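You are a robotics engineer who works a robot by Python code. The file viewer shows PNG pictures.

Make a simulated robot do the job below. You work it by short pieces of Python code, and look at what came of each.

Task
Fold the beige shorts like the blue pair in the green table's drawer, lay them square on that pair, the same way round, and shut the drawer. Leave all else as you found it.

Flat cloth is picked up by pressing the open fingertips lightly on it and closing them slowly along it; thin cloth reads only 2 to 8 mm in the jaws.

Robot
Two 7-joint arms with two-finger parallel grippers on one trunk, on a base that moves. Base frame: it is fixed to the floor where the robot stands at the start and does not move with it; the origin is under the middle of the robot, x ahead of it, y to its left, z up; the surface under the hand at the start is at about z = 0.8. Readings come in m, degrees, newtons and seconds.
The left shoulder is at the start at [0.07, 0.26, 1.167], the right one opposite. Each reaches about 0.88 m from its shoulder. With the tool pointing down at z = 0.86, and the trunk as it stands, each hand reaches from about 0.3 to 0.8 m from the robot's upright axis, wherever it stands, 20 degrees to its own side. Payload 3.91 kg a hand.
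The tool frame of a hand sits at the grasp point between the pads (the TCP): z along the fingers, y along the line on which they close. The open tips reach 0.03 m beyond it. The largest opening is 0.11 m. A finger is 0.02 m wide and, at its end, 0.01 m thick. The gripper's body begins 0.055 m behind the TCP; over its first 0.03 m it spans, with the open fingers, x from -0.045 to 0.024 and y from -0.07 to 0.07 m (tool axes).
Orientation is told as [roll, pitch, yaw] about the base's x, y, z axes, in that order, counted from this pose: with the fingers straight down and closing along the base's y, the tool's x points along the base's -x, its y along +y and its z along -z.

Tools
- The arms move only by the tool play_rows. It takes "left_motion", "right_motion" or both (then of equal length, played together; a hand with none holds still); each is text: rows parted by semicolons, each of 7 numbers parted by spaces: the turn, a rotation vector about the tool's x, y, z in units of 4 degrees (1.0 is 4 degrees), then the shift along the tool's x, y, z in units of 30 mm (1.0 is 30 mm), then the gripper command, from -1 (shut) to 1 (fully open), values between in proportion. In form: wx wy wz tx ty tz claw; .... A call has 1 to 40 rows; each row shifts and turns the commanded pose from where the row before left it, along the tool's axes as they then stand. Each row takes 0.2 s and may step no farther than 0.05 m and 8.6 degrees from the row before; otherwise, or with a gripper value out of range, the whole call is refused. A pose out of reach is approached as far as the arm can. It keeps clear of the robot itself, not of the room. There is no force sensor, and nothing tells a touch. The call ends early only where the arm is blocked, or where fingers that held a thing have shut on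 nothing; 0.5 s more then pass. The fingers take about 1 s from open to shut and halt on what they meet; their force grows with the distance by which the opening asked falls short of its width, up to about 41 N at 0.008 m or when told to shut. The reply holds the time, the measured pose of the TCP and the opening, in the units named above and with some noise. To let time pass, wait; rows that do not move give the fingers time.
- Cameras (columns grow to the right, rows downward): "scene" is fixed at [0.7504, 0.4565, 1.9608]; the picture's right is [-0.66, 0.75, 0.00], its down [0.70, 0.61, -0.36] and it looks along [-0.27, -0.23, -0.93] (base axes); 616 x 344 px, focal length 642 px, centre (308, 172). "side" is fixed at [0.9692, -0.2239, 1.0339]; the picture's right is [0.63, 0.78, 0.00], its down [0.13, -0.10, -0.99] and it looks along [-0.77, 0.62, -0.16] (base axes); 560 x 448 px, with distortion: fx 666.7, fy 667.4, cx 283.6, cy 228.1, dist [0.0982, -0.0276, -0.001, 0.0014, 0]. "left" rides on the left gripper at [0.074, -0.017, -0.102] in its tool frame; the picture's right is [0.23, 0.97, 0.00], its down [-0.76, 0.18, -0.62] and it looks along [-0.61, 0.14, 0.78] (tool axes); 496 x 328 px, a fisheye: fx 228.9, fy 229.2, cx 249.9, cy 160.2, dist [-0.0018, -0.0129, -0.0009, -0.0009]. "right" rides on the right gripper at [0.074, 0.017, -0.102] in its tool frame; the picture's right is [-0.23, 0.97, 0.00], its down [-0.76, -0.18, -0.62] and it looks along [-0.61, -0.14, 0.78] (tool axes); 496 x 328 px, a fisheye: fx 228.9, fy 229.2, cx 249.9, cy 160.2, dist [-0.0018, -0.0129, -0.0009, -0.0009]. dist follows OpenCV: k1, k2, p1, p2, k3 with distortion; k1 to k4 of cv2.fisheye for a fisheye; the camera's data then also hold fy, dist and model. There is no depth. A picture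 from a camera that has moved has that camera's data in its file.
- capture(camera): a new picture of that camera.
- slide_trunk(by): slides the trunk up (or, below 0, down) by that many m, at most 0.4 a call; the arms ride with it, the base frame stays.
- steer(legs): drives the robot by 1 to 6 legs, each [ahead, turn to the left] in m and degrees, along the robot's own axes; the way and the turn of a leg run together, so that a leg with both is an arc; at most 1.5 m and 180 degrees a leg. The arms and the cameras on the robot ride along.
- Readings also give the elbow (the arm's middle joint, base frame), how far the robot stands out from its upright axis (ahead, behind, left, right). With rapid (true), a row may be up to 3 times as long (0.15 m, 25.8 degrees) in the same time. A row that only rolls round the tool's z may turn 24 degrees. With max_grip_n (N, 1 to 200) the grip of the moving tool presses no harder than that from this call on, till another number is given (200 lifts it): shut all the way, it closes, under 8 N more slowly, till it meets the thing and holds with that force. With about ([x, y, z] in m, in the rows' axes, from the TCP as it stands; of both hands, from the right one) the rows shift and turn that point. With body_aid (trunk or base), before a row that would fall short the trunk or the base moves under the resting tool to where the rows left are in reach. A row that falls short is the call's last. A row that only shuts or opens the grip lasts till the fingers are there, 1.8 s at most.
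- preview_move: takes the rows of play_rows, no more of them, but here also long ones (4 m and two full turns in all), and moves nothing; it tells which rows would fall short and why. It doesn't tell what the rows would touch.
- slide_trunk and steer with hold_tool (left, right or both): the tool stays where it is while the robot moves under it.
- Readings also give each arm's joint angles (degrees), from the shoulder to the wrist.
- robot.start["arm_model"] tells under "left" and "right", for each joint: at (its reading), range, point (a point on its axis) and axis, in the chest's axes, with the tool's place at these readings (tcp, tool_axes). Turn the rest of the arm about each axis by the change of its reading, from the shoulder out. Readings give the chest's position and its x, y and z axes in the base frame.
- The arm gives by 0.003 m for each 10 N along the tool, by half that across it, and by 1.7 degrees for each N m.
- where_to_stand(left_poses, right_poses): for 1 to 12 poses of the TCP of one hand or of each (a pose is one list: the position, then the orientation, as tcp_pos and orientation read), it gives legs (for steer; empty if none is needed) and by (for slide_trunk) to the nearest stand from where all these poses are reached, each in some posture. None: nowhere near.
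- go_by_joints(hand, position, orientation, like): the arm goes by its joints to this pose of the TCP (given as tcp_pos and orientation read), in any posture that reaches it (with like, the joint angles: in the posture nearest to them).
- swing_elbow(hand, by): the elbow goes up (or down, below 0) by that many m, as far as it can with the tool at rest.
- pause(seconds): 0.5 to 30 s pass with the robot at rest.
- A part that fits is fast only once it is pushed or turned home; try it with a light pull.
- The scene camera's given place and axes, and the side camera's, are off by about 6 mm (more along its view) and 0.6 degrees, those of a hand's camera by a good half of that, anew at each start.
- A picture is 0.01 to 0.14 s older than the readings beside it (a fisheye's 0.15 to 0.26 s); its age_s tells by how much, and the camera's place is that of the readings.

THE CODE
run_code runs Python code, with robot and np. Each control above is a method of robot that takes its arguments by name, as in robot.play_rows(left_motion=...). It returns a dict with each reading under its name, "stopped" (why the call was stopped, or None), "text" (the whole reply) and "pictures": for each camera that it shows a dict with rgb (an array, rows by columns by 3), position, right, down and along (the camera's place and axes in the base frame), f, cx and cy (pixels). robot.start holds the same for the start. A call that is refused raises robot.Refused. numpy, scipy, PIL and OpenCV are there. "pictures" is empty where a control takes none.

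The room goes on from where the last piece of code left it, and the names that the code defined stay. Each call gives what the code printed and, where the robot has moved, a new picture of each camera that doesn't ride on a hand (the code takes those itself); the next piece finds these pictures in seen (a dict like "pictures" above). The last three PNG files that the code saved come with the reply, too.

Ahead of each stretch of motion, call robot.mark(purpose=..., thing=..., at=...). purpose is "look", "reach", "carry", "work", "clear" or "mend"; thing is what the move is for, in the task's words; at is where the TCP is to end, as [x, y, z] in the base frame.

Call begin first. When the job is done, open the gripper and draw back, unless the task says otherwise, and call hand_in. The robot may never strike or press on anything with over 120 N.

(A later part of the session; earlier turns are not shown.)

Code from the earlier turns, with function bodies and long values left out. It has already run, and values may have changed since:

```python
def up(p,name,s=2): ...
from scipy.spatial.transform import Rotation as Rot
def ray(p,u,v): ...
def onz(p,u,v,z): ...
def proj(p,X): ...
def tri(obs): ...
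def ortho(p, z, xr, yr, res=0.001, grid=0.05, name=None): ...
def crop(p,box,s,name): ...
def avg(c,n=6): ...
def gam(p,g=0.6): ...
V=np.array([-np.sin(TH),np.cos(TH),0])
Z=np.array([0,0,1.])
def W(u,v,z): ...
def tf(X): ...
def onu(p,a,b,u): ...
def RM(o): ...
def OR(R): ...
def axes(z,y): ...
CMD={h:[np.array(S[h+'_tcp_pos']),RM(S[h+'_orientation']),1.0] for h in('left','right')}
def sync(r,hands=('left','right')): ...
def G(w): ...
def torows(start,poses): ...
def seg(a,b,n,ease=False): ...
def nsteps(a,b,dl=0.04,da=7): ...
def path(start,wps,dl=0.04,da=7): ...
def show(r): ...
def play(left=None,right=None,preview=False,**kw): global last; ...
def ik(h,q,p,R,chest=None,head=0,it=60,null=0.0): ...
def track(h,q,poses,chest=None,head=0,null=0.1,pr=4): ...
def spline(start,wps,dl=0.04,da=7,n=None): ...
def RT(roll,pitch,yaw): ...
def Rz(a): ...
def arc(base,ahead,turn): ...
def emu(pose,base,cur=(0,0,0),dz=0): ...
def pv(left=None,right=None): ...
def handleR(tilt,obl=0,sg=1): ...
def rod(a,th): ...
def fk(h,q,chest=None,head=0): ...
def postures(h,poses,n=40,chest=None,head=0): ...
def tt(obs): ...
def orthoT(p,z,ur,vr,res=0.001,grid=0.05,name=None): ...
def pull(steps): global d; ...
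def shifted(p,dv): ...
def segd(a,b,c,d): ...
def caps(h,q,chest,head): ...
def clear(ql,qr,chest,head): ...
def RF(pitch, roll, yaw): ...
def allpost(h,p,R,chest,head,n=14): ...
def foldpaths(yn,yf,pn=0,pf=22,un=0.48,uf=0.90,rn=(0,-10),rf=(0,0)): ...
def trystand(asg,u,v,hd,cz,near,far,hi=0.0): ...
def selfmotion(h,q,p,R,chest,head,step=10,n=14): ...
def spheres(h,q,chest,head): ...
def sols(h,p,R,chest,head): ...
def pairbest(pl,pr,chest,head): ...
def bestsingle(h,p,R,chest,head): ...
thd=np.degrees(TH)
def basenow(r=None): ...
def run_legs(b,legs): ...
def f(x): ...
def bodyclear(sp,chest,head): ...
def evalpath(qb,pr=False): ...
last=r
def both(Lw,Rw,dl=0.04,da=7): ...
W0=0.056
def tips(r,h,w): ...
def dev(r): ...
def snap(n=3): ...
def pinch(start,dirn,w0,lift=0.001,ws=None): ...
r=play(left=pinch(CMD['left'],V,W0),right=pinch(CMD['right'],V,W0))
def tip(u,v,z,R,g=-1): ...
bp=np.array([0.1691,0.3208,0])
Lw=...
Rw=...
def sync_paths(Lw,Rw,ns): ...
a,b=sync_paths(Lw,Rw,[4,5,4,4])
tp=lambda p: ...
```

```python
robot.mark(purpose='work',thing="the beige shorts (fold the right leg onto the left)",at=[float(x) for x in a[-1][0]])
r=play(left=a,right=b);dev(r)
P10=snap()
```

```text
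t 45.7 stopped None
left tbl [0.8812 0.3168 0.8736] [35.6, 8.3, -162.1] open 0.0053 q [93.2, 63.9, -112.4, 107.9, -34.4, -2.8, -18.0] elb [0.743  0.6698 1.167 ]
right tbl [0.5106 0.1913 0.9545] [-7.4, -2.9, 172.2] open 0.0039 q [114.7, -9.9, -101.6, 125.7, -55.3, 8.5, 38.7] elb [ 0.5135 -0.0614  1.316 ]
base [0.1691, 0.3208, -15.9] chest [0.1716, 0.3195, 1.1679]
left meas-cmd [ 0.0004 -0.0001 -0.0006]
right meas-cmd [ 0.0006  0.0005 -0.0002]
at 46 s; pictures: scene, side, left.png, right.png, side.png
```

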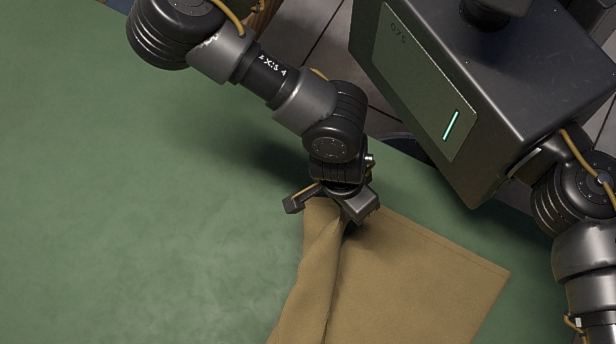

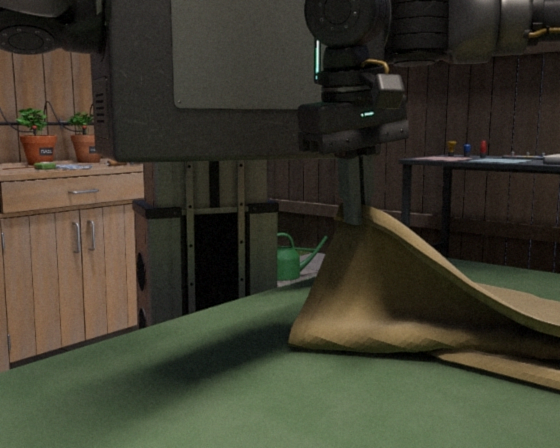

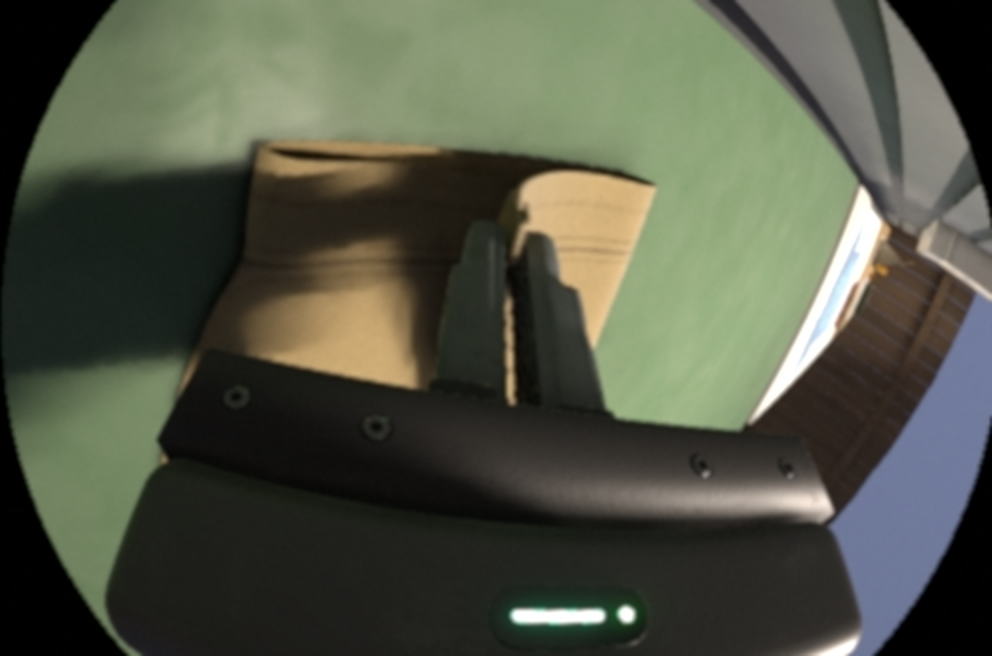

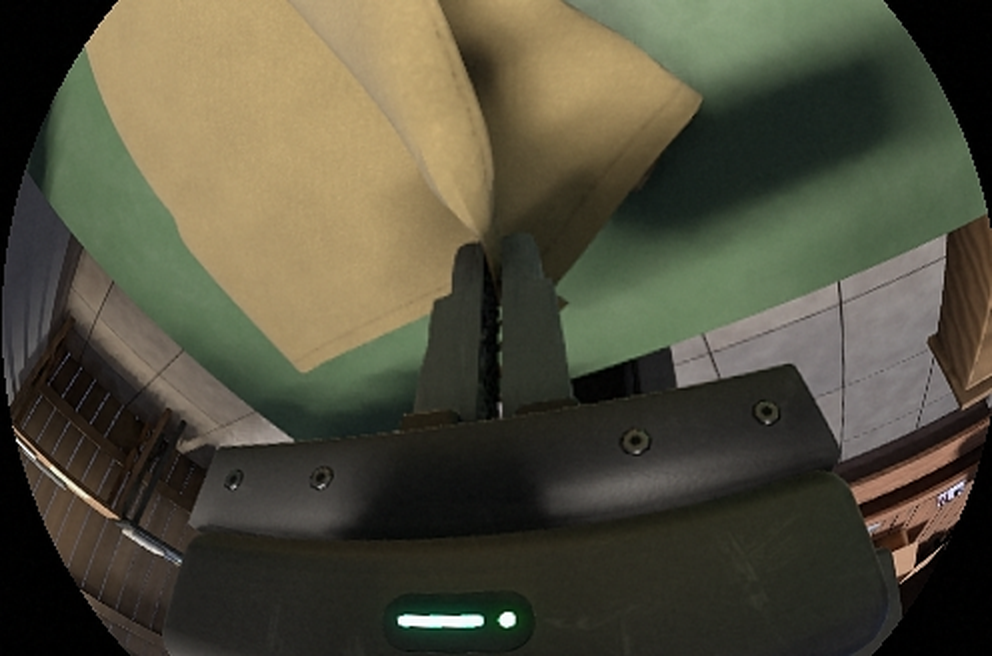

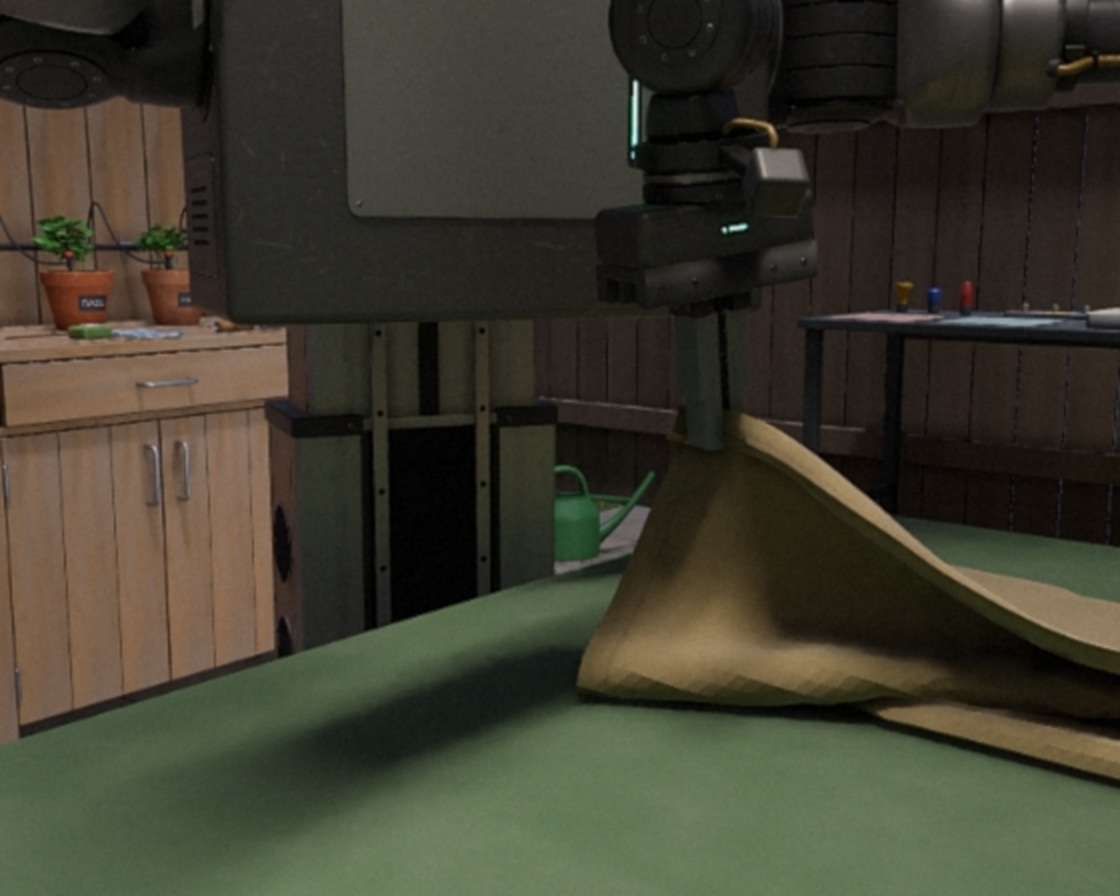

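```python
orthoT(P10['left'],0.805,(0.78,0.98),(0.1,0.45),0.0003,0.02,'a.png')
n_=bp+Rz(41)@(np.array(last['right_tcp_pos'])-bp);print(tf(n_))
robot.mark(purpose='work',thing="the beige shorts (fold the right leg onto the left)",at=[float(x) for x in n_])
r=robot.steer(legs=[[0.0,41]],hold_tool='left');show(r);print(r['text'][:300]);last=r;sync(r)
P11={c:avg(c,3) for c in('left','right','side','scene')}
up(P11['left'],'left.png');up(P11['right'],'right.png')
```

```text
[0.4995 0.3953 0.9545]
t 52.9 stopped None
left tbl [0.8803 0.3194 0.8743] [35.4, 8.1, -161.7] open 0.0053 q [89.7, -3.5, -111.7, 54.3, -36.0, 24.9, -27.7] elb [0.6216 0.5801 1.153 ]
right tbl [0.4982 0.3945 0.9542] [-7.4, -2.7, -146.4] open 0.0039 q [114.7, -9.8, -101.4, 125.7, -55.6, 8.5, 38.5] elb [0.6677 0.2063 1.315 ]
base [0.1731, 0.3187, 25.1] chest [0.1712, 0.3192, 1.1667]
time: 52.9
left_tcp_pos: [0.7943, 0.4959, 0.8743]
left_orientation: [35.4, 8.1, -161.7]
left_opening: 0.0053
left_joint angles: [89.7, -3.5, -111.7, 54.3, -36.0, 24.9, -27.7]
left_elbow: [0.487, 0.697, 1.153]
right_tcp_pos: [0.405, 0.4897, 0.9542]
right_orientation: [-7.4, -2.7, -146.4]
right_openin
at 53 s; pictures: scene, side, a.png, left.png, right.png
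```

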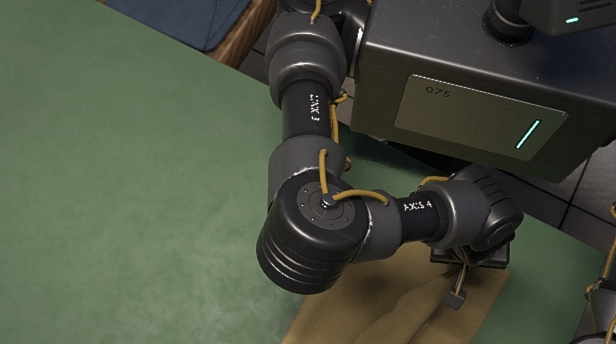

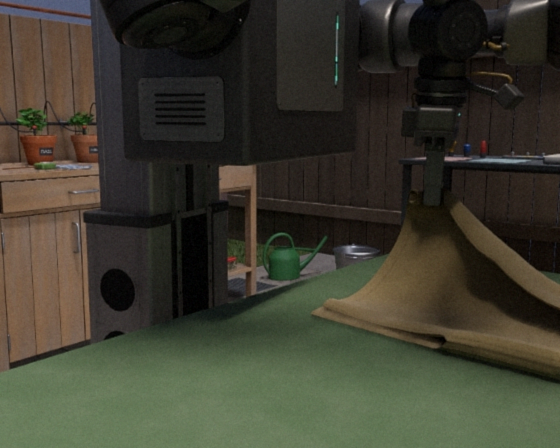

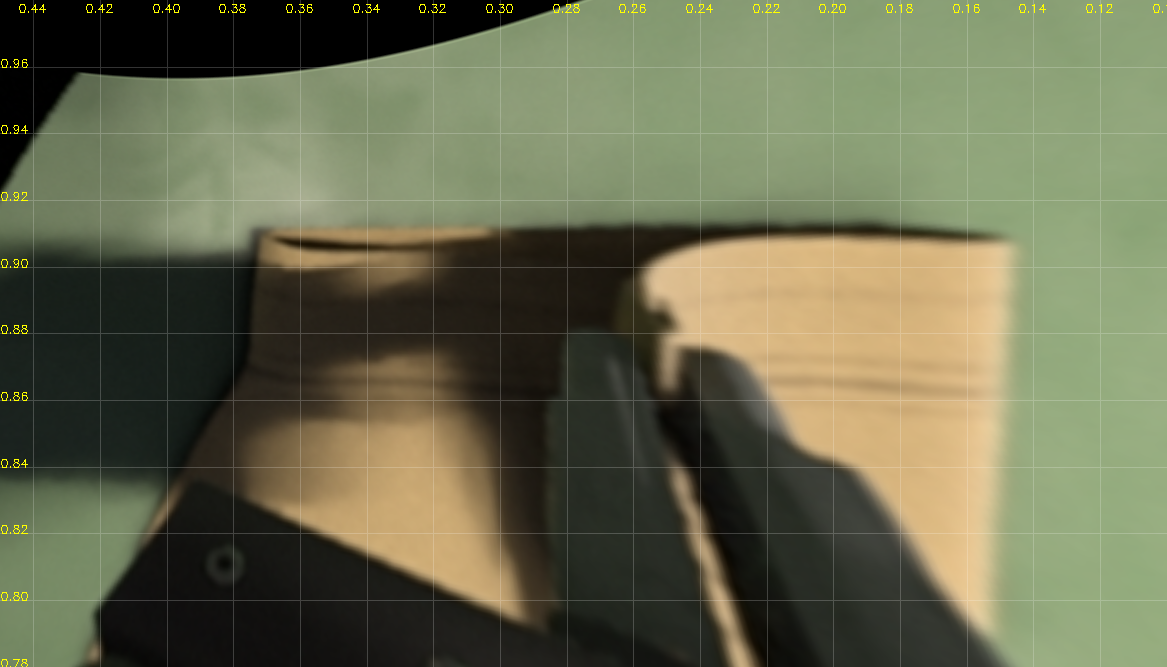

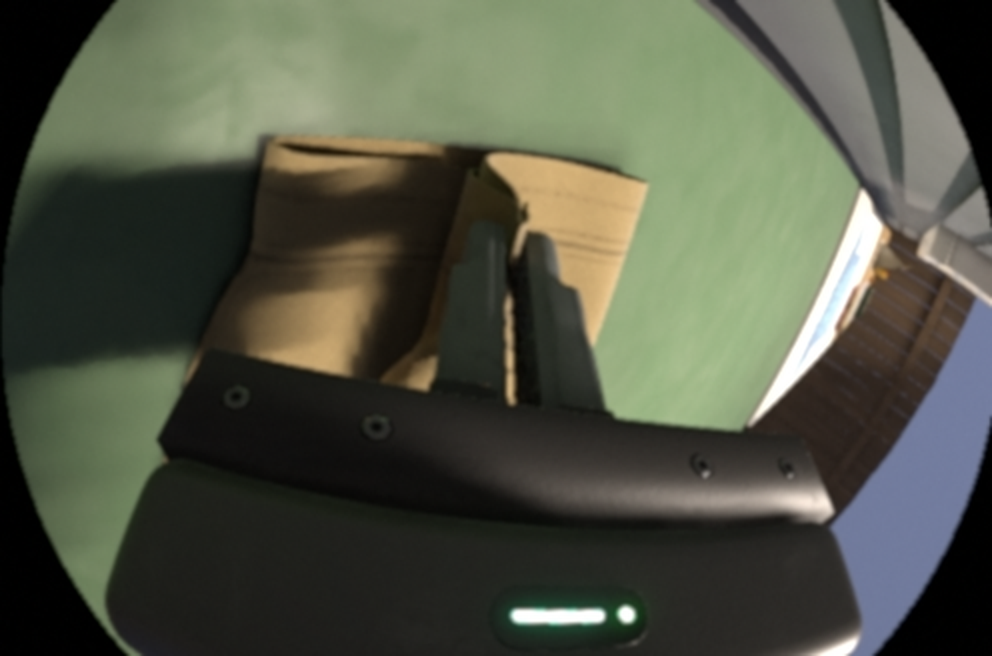

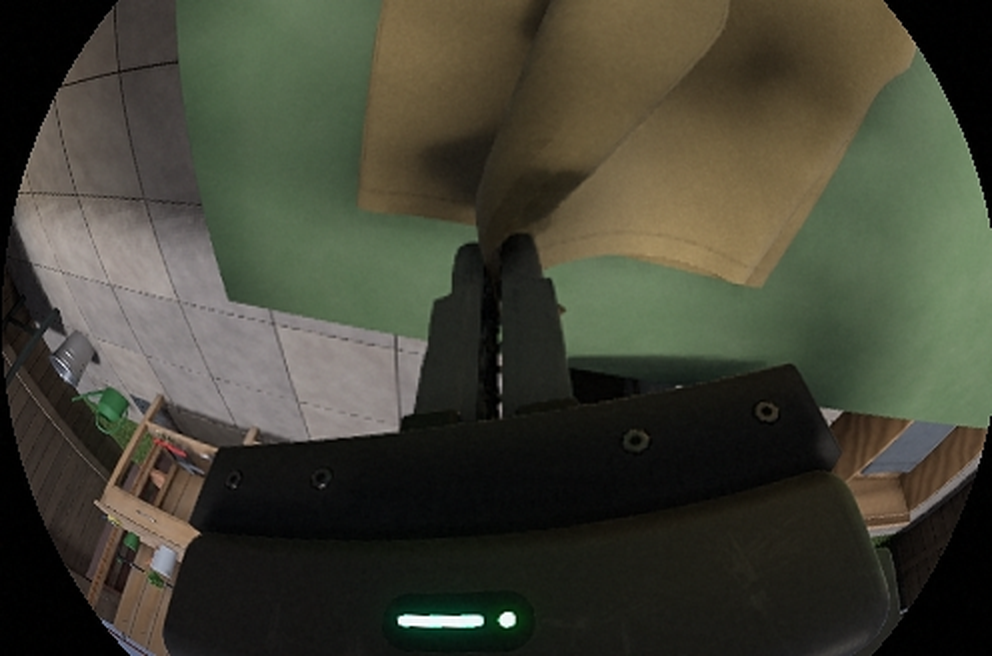

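```python
orthoT(P11['right'],0.805,(0.38,0.66),(0.12,0.56),0.0004,0.02,'a.png')
for rn,yw in((5,190),(10,190),(15,185),(20,185)):
    Lw=[tip(0.887,0.322,0.832,RF(10,-38,180)),tip(0.888,0.336,0.815,RF(10,-40,180))]
    Rw=[tip(0.478,0.43,0.875,RF(0,8+(rn-8)*0.6,192)),tip(0.462,0.452,0.814,RF(0,rn,yw))]
    a,b=sync_paths(Lw,Rw,[4,5]);print(rn,pv(left=a,right=b))
```

```text
5 every row is in reach
10 every row is in reach
15 every row is in reach
20 every row is in reach
at 53 s; pictures: scene, side, a.png
```

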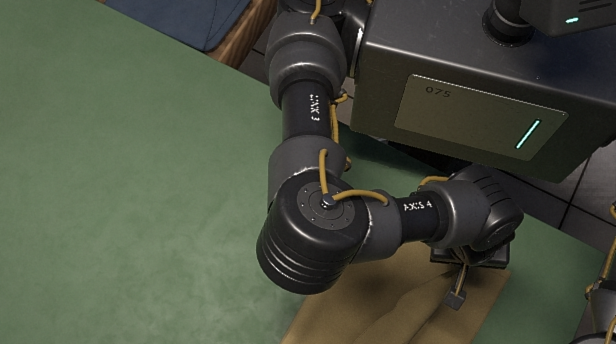

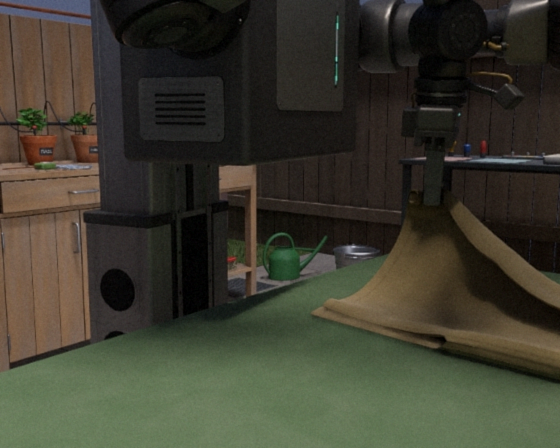

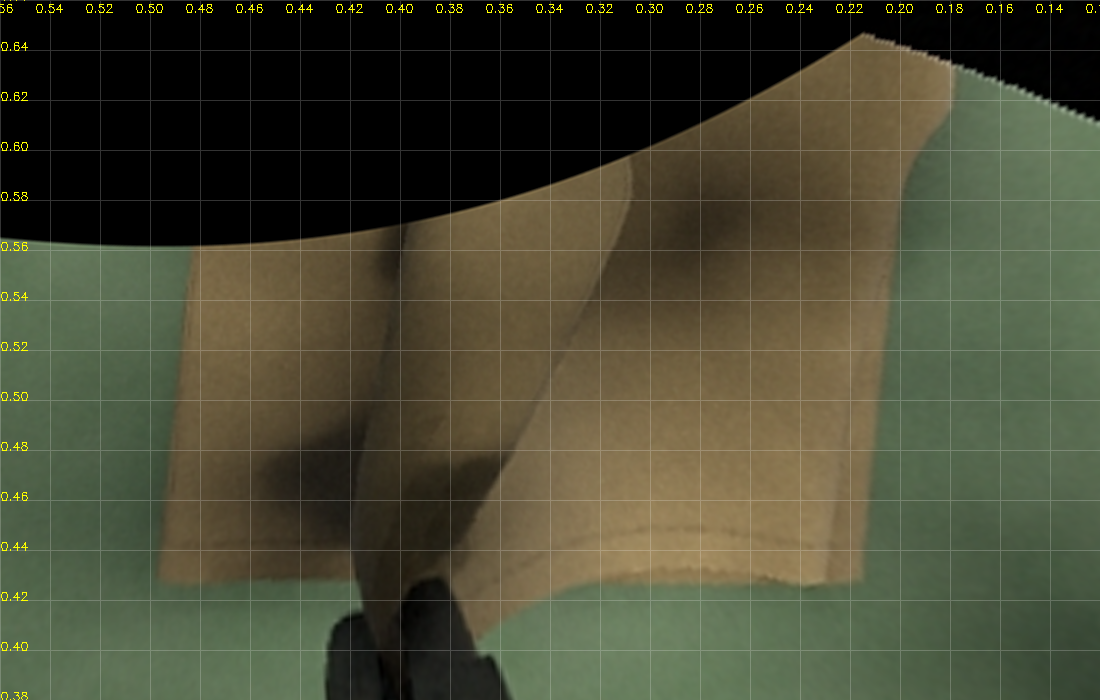

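```python
Lw=[tip(0.887,0.322,0.832,RF(10,-38,180)),tip(0.888,0.336,0.815,RF(10,-40,180))]
Rw=[tip(0.478,0.43,0.875,RF(0,6,192)),tip(0.462,0.454,0.814,RF(0,5,186))]
a,b=sync_paths(Lw,Rw,[4,5]);print(pv(left=a,right=b))
robot.mark(purpose='work',thing="the beige shorts (lay the right leg on the left)",at=[float(x) for x in b[-1][0]])
r=play(left=a,right=b);dev(r)
P12=snap()
```

```text
every row is in reach
t 55.4 stopped None
left tbl [0.8821 0.354  0.838 ] [40.2, 7.8, -161.8] open 0.0053 q [84.5, 0.9, -112.0, 52.2, -30.8, 28.4, -32.9] elb [0.6153 0.608  1.119 ]
right tbl [0.4625 0.4506 0.844 ] [-4.7, 0.7, -161.8] open 0.0039 q [86.6, -23.6, -100.0, 109.8, -80.3, -9.9, 49.8] elb [0.6454 0.2888 1.142 ]
base [0.1732, 0.3187, 25.1] chest [0.1712, 0.3189, 1.1673]
left meas-cmd [-0.0007 -0.001   0.0004]
right meas-cmd [ 0.0005 -0.0008  0.0001]
at 55 s; pictures: scene, side, left.png, right.png, side.png
```

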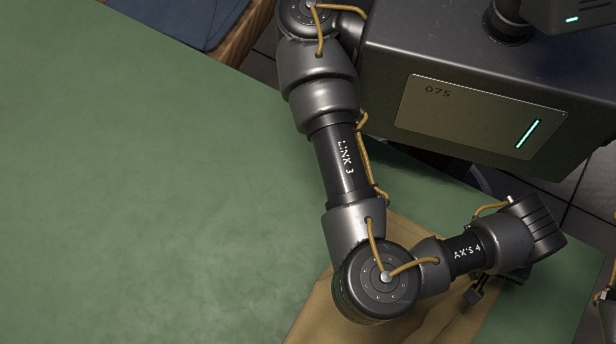

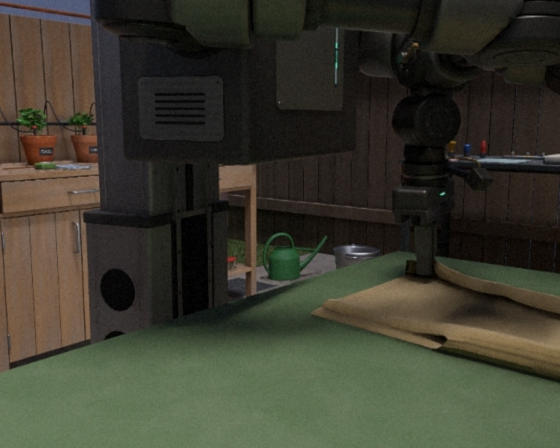

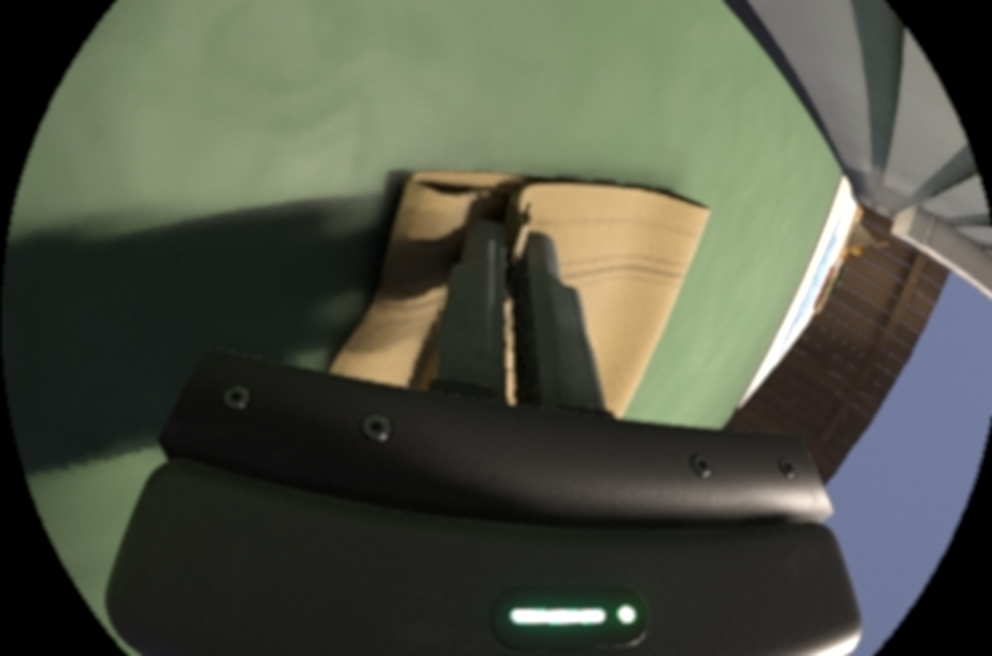

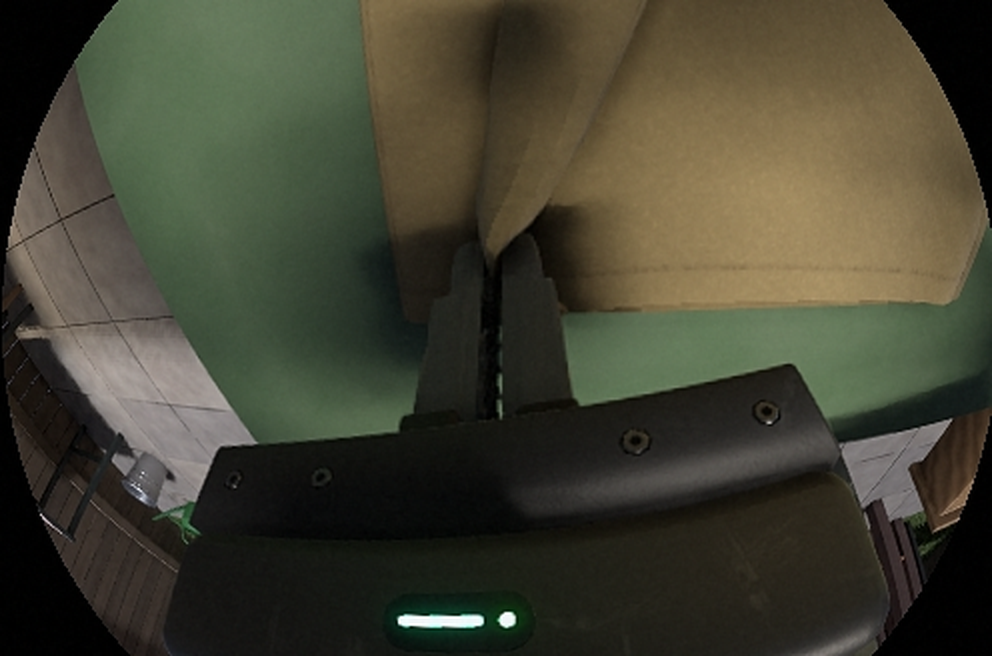

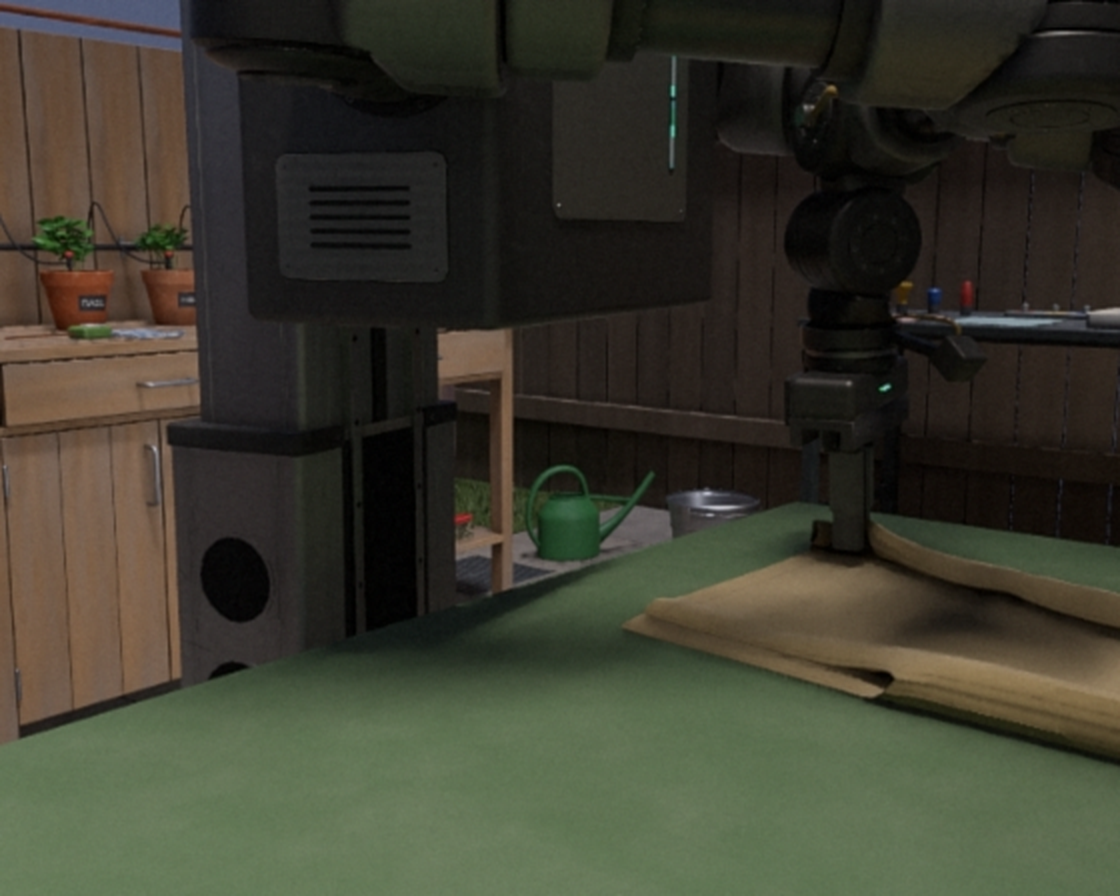

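```python
Lc,Rc=CMD['left'],CMD['right']
yl=Lc[1][:,1]*np.sign(Lc[1][2,1])   # toward the upper finger
print(tf(yl))
ws=[0.02,0.035,0.05,0.06]
a=[(Lc[0]+yl*(w-0.005)/2*0.8+V*0.004*(i+1),Lc[1],G(w)) for i,w in enumerate(ws)]
b=[(Rc[0]+Z*0.0015*(i+1),Rc[1],G(w)) for i,w in enumerate(ws)]
print(pv(left=a,right=b))
robot.mark(purpose='clear',thing="the beige shorts (let go of the corners)",at=[float(x) for x in b[-1][0]])
r=play(left=a,right=b);dev(r)
P13=snap()
```

```text
[-0.     -0.766   0.6428]
every row is in reach
t 56.7 stopped None
left tbl [0.8826 0.3538 0.8525] [40.6, 7.8, -161.5] open 0.0594 q [85.7, 1.7, -111.0, 53.9, -31.4, 27.9, -32.0] elb [0.6154 0.6131 1.128 ]
right tbl [0.462  0.4514 0.8496] [-5.1, 0.6, -161.9] open 0.0599 q [87.3, -23.5, -99.3, 110.3, -80.4, -9.5, 50.3] elb [0.6464 0.2885 1.146 ]
base [0.1731, 0.3187, 25.1] chest [0.171, 0.3191, 1.1671]
left meas-cmd [-0.0002 -0.0003  0.0008]
right meas-cmd [-0.     -0.     -0.0003]
at 57 s; pictures: scene, side, left.png, right.png, side.png
```

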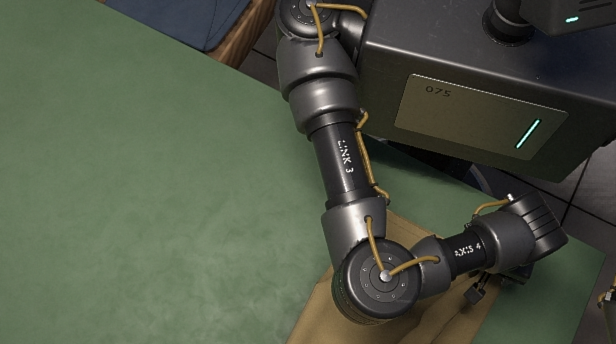

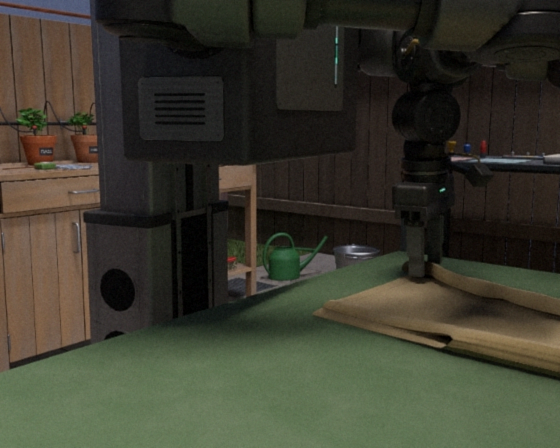

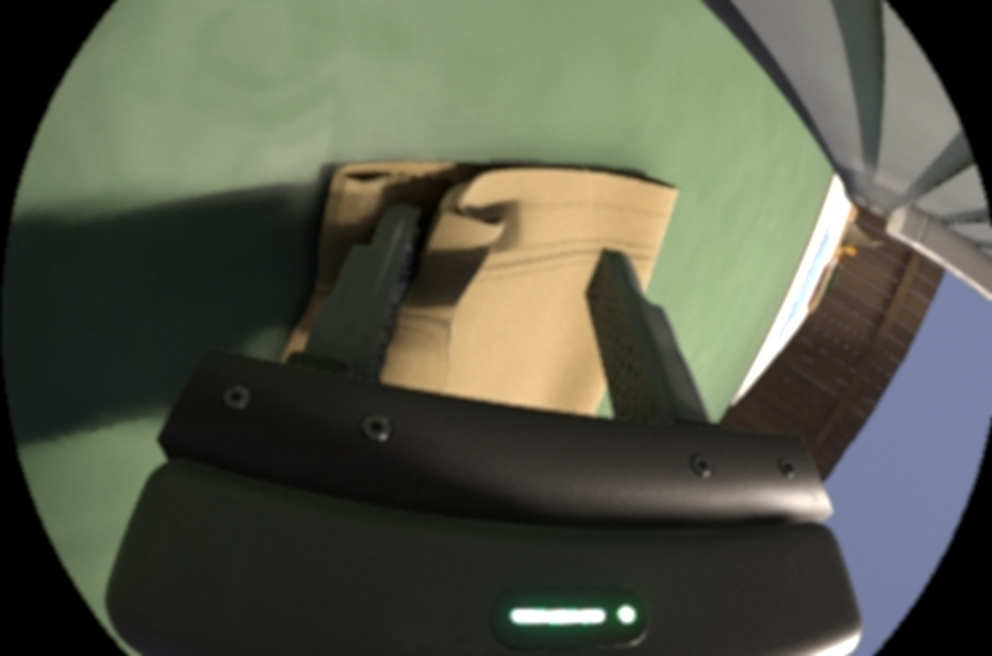

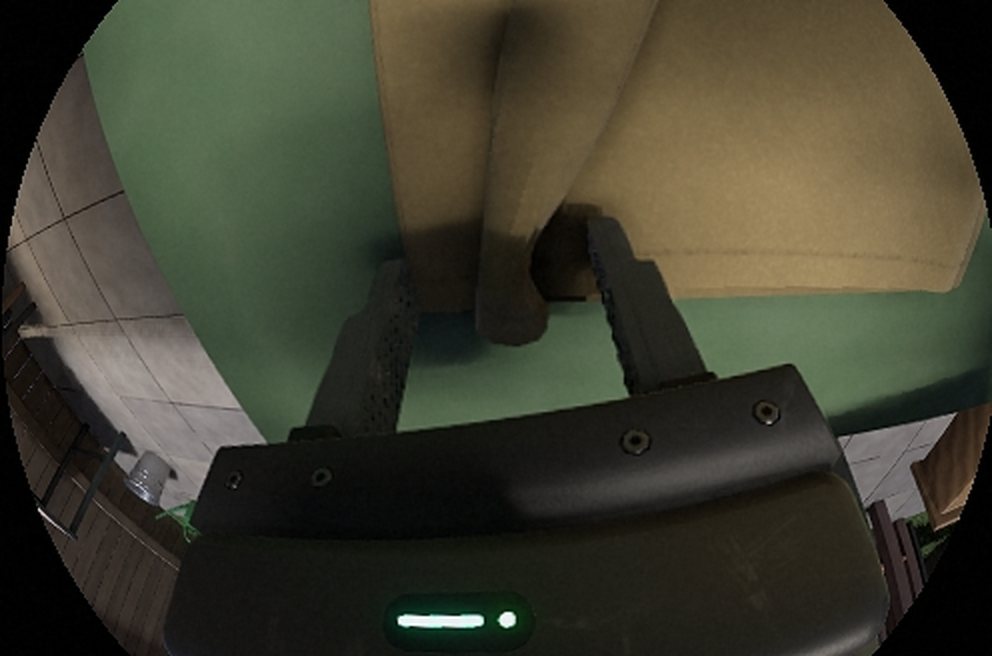

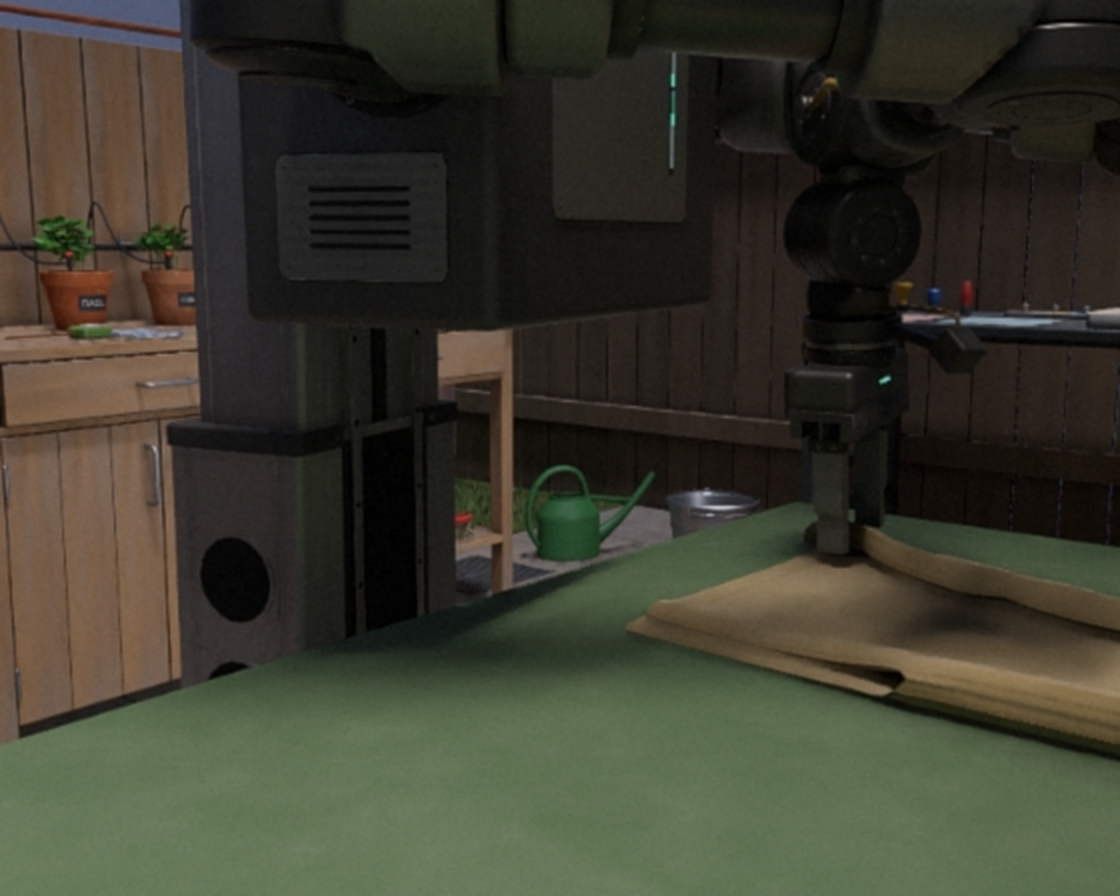

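```python
def fing(u,v,z,R,w,side):
    # pose whose finger tip (inner face) on the given side (-1: the -v one) is at u,v,z
    y=R[:,1]*np.sign(R[:,1]@V)
    return (W(u,v,z)-0.03*R[:,2]-side*y*w/2,R,G(w))
Rc=CMD['right'];y_=Rc[1][:,1]*np.sign(Rc[1][:,1]@V);print('finger now',tf(tp(Rc)-0.03*y_))
Rw=[fing(0.467,0.432,0.8145,RF(0,15,184),0.06,-1),fing(0.473,0.47,0.8155,RF(0,28,182),0.06,-1),fing(0.478,0.505,0.8175,RF(0,36,180),0.06,-1),fing(0.48,0.515,0.86,RF(0,36,180),0.06,-1)]
Lw=[(W(0.88,0.39,0.89),RF(10,-38,180),G(0.06)),(W(0.87,0.42,0.93),RF(10,-32,180),G(0.06)),(W(0.86,0.43,0.955),RF(10,-27,180),G(0.06)),(W(0.855,0.435,0.965),RF(10,-25,180),G(0.06))]
a,b=sync_paths(Lw,Rw,[3,4,3,3]);print(pv(left=a,right=b))
```

```text
finger now [0.4651 0.4243 0.8174]
every row is in reach
at 57 s; pictures: scene, side
```

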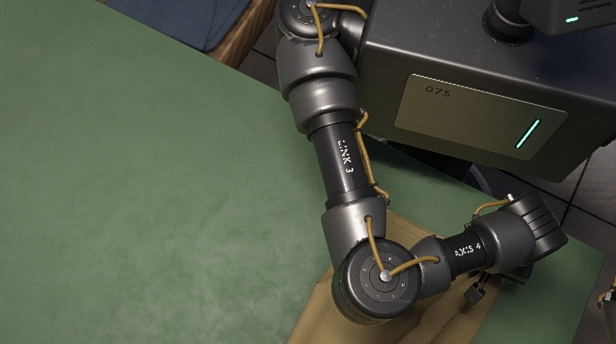

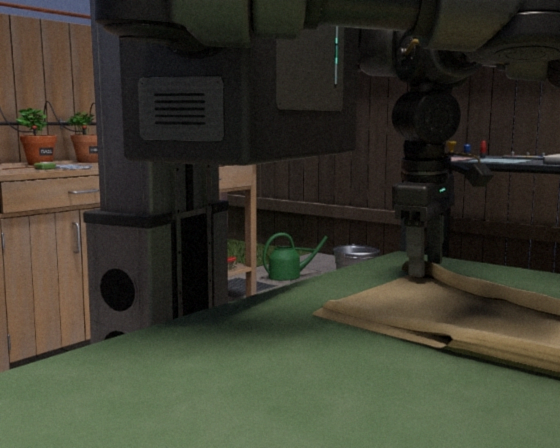

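```python
a,b=sync_paths([Lw[0],Lw[1],Lw[3]],Rw[:3],[3,4,4]);print(pv(left=a,right=b))
robot.mark(purpose='work',thing="the beige shorts (smooth out the rolled seam)",at=[float(x) for x in b[-1][0]])
r=play(left=a,right=b);dev(r)
P14=snap()
```

```text
every row is in reach
t 59.4 stopped None
left tbl [0.8547 0.4358 0.9643] [25.4, 9.2, -163.9] open 0.0596 q [103.8, 9.8, -112.5, 71.7, -46.7, 25.5, -28.3] elb [0.5956 0.6644 1.245 ]
right tbl [0.4783 0.5111 0.8597] [-35.7, 0.1, -168.0] open 0.0599 q [79.2, -12.4, -99.1, 116.7, -61.8, -39.1, 40.6] elb [0.6823 0.2267 1.093 ]
base [0.1731, 0.3187, 25.1] chest [0.1711, 0.3195, 1.166]
left meas-cmd [-0.0003  0.0008 -0.0007]
right meas-cmd [ 0.0003 -0.0005  0.0003]
at 59 s; pictures: scene, side, left.png, right.png, side.png
```

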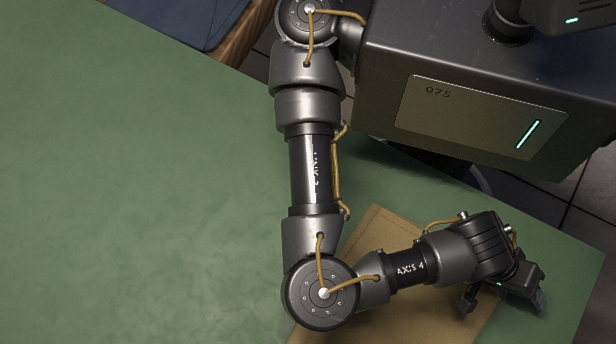

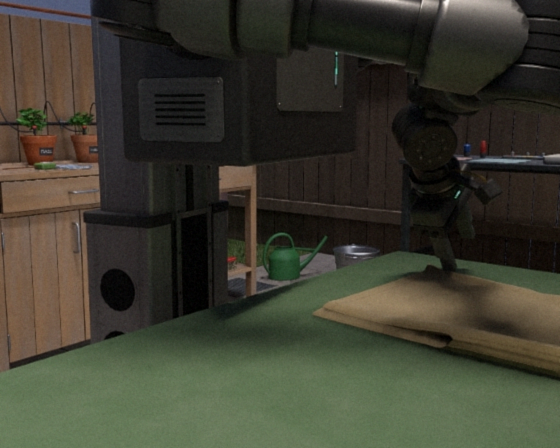

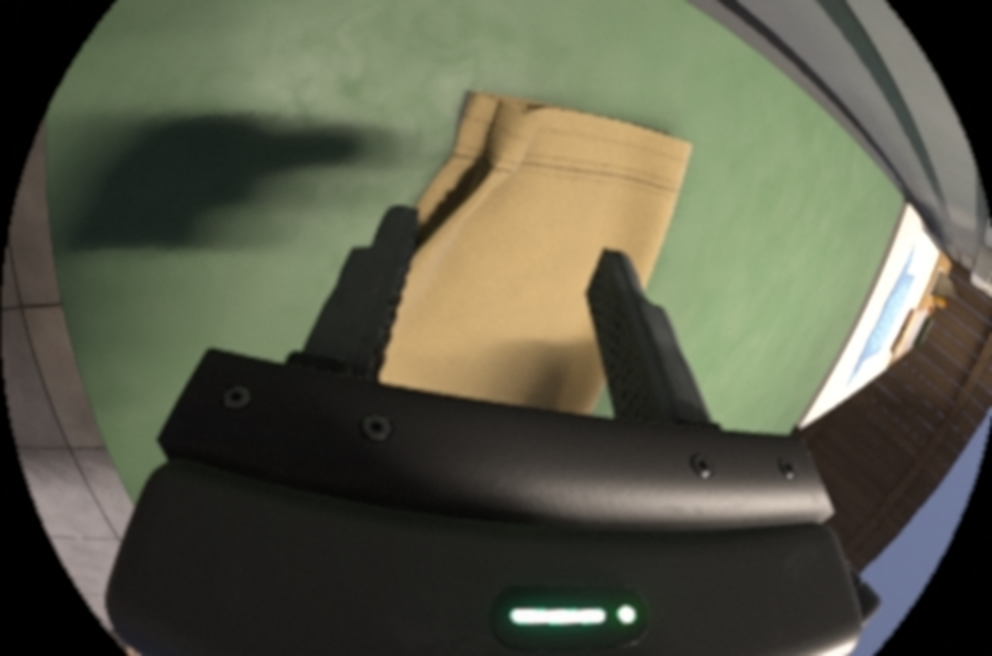

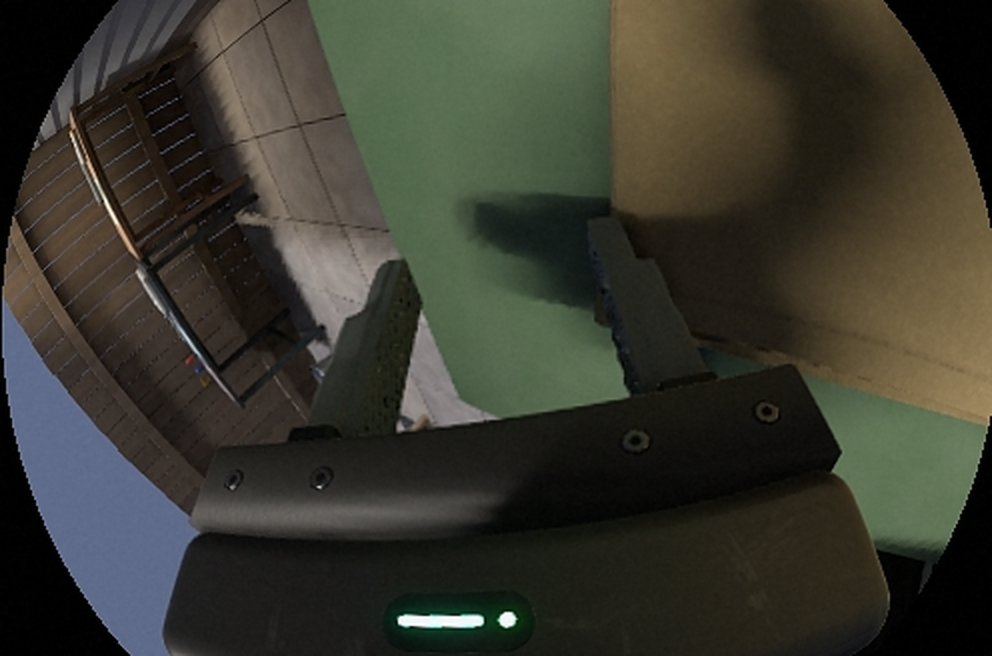

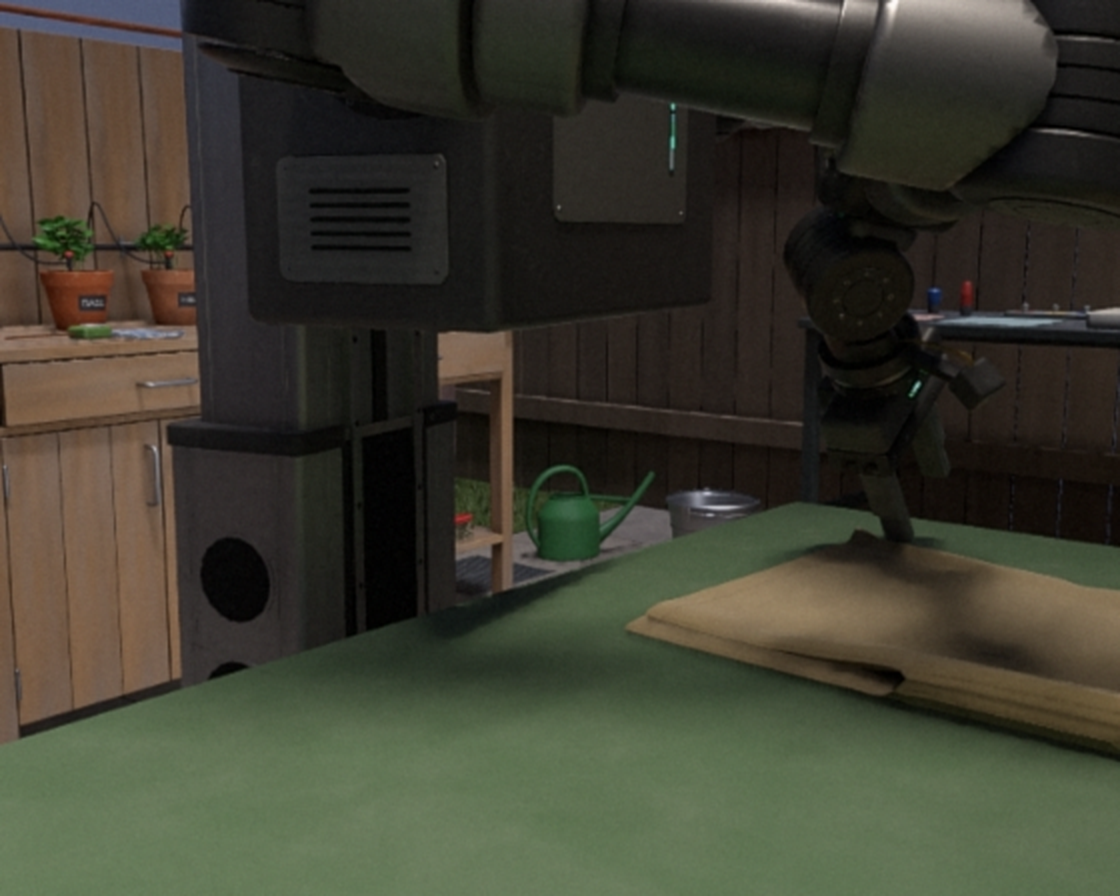

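```python
Q=avg('left',8)
orthoT(Q,0.81,(0.66,0.96),(0.12,0.5),0.0003,0.02,'a.png')
crop(Q,(190,30,360,160),7,'b.png')
crop(gam(avg('side',5),0.7),(300,240,560,380),5,'c.png')
```

```text
at 59 s; pictures: a.png, b.png, c.png
```

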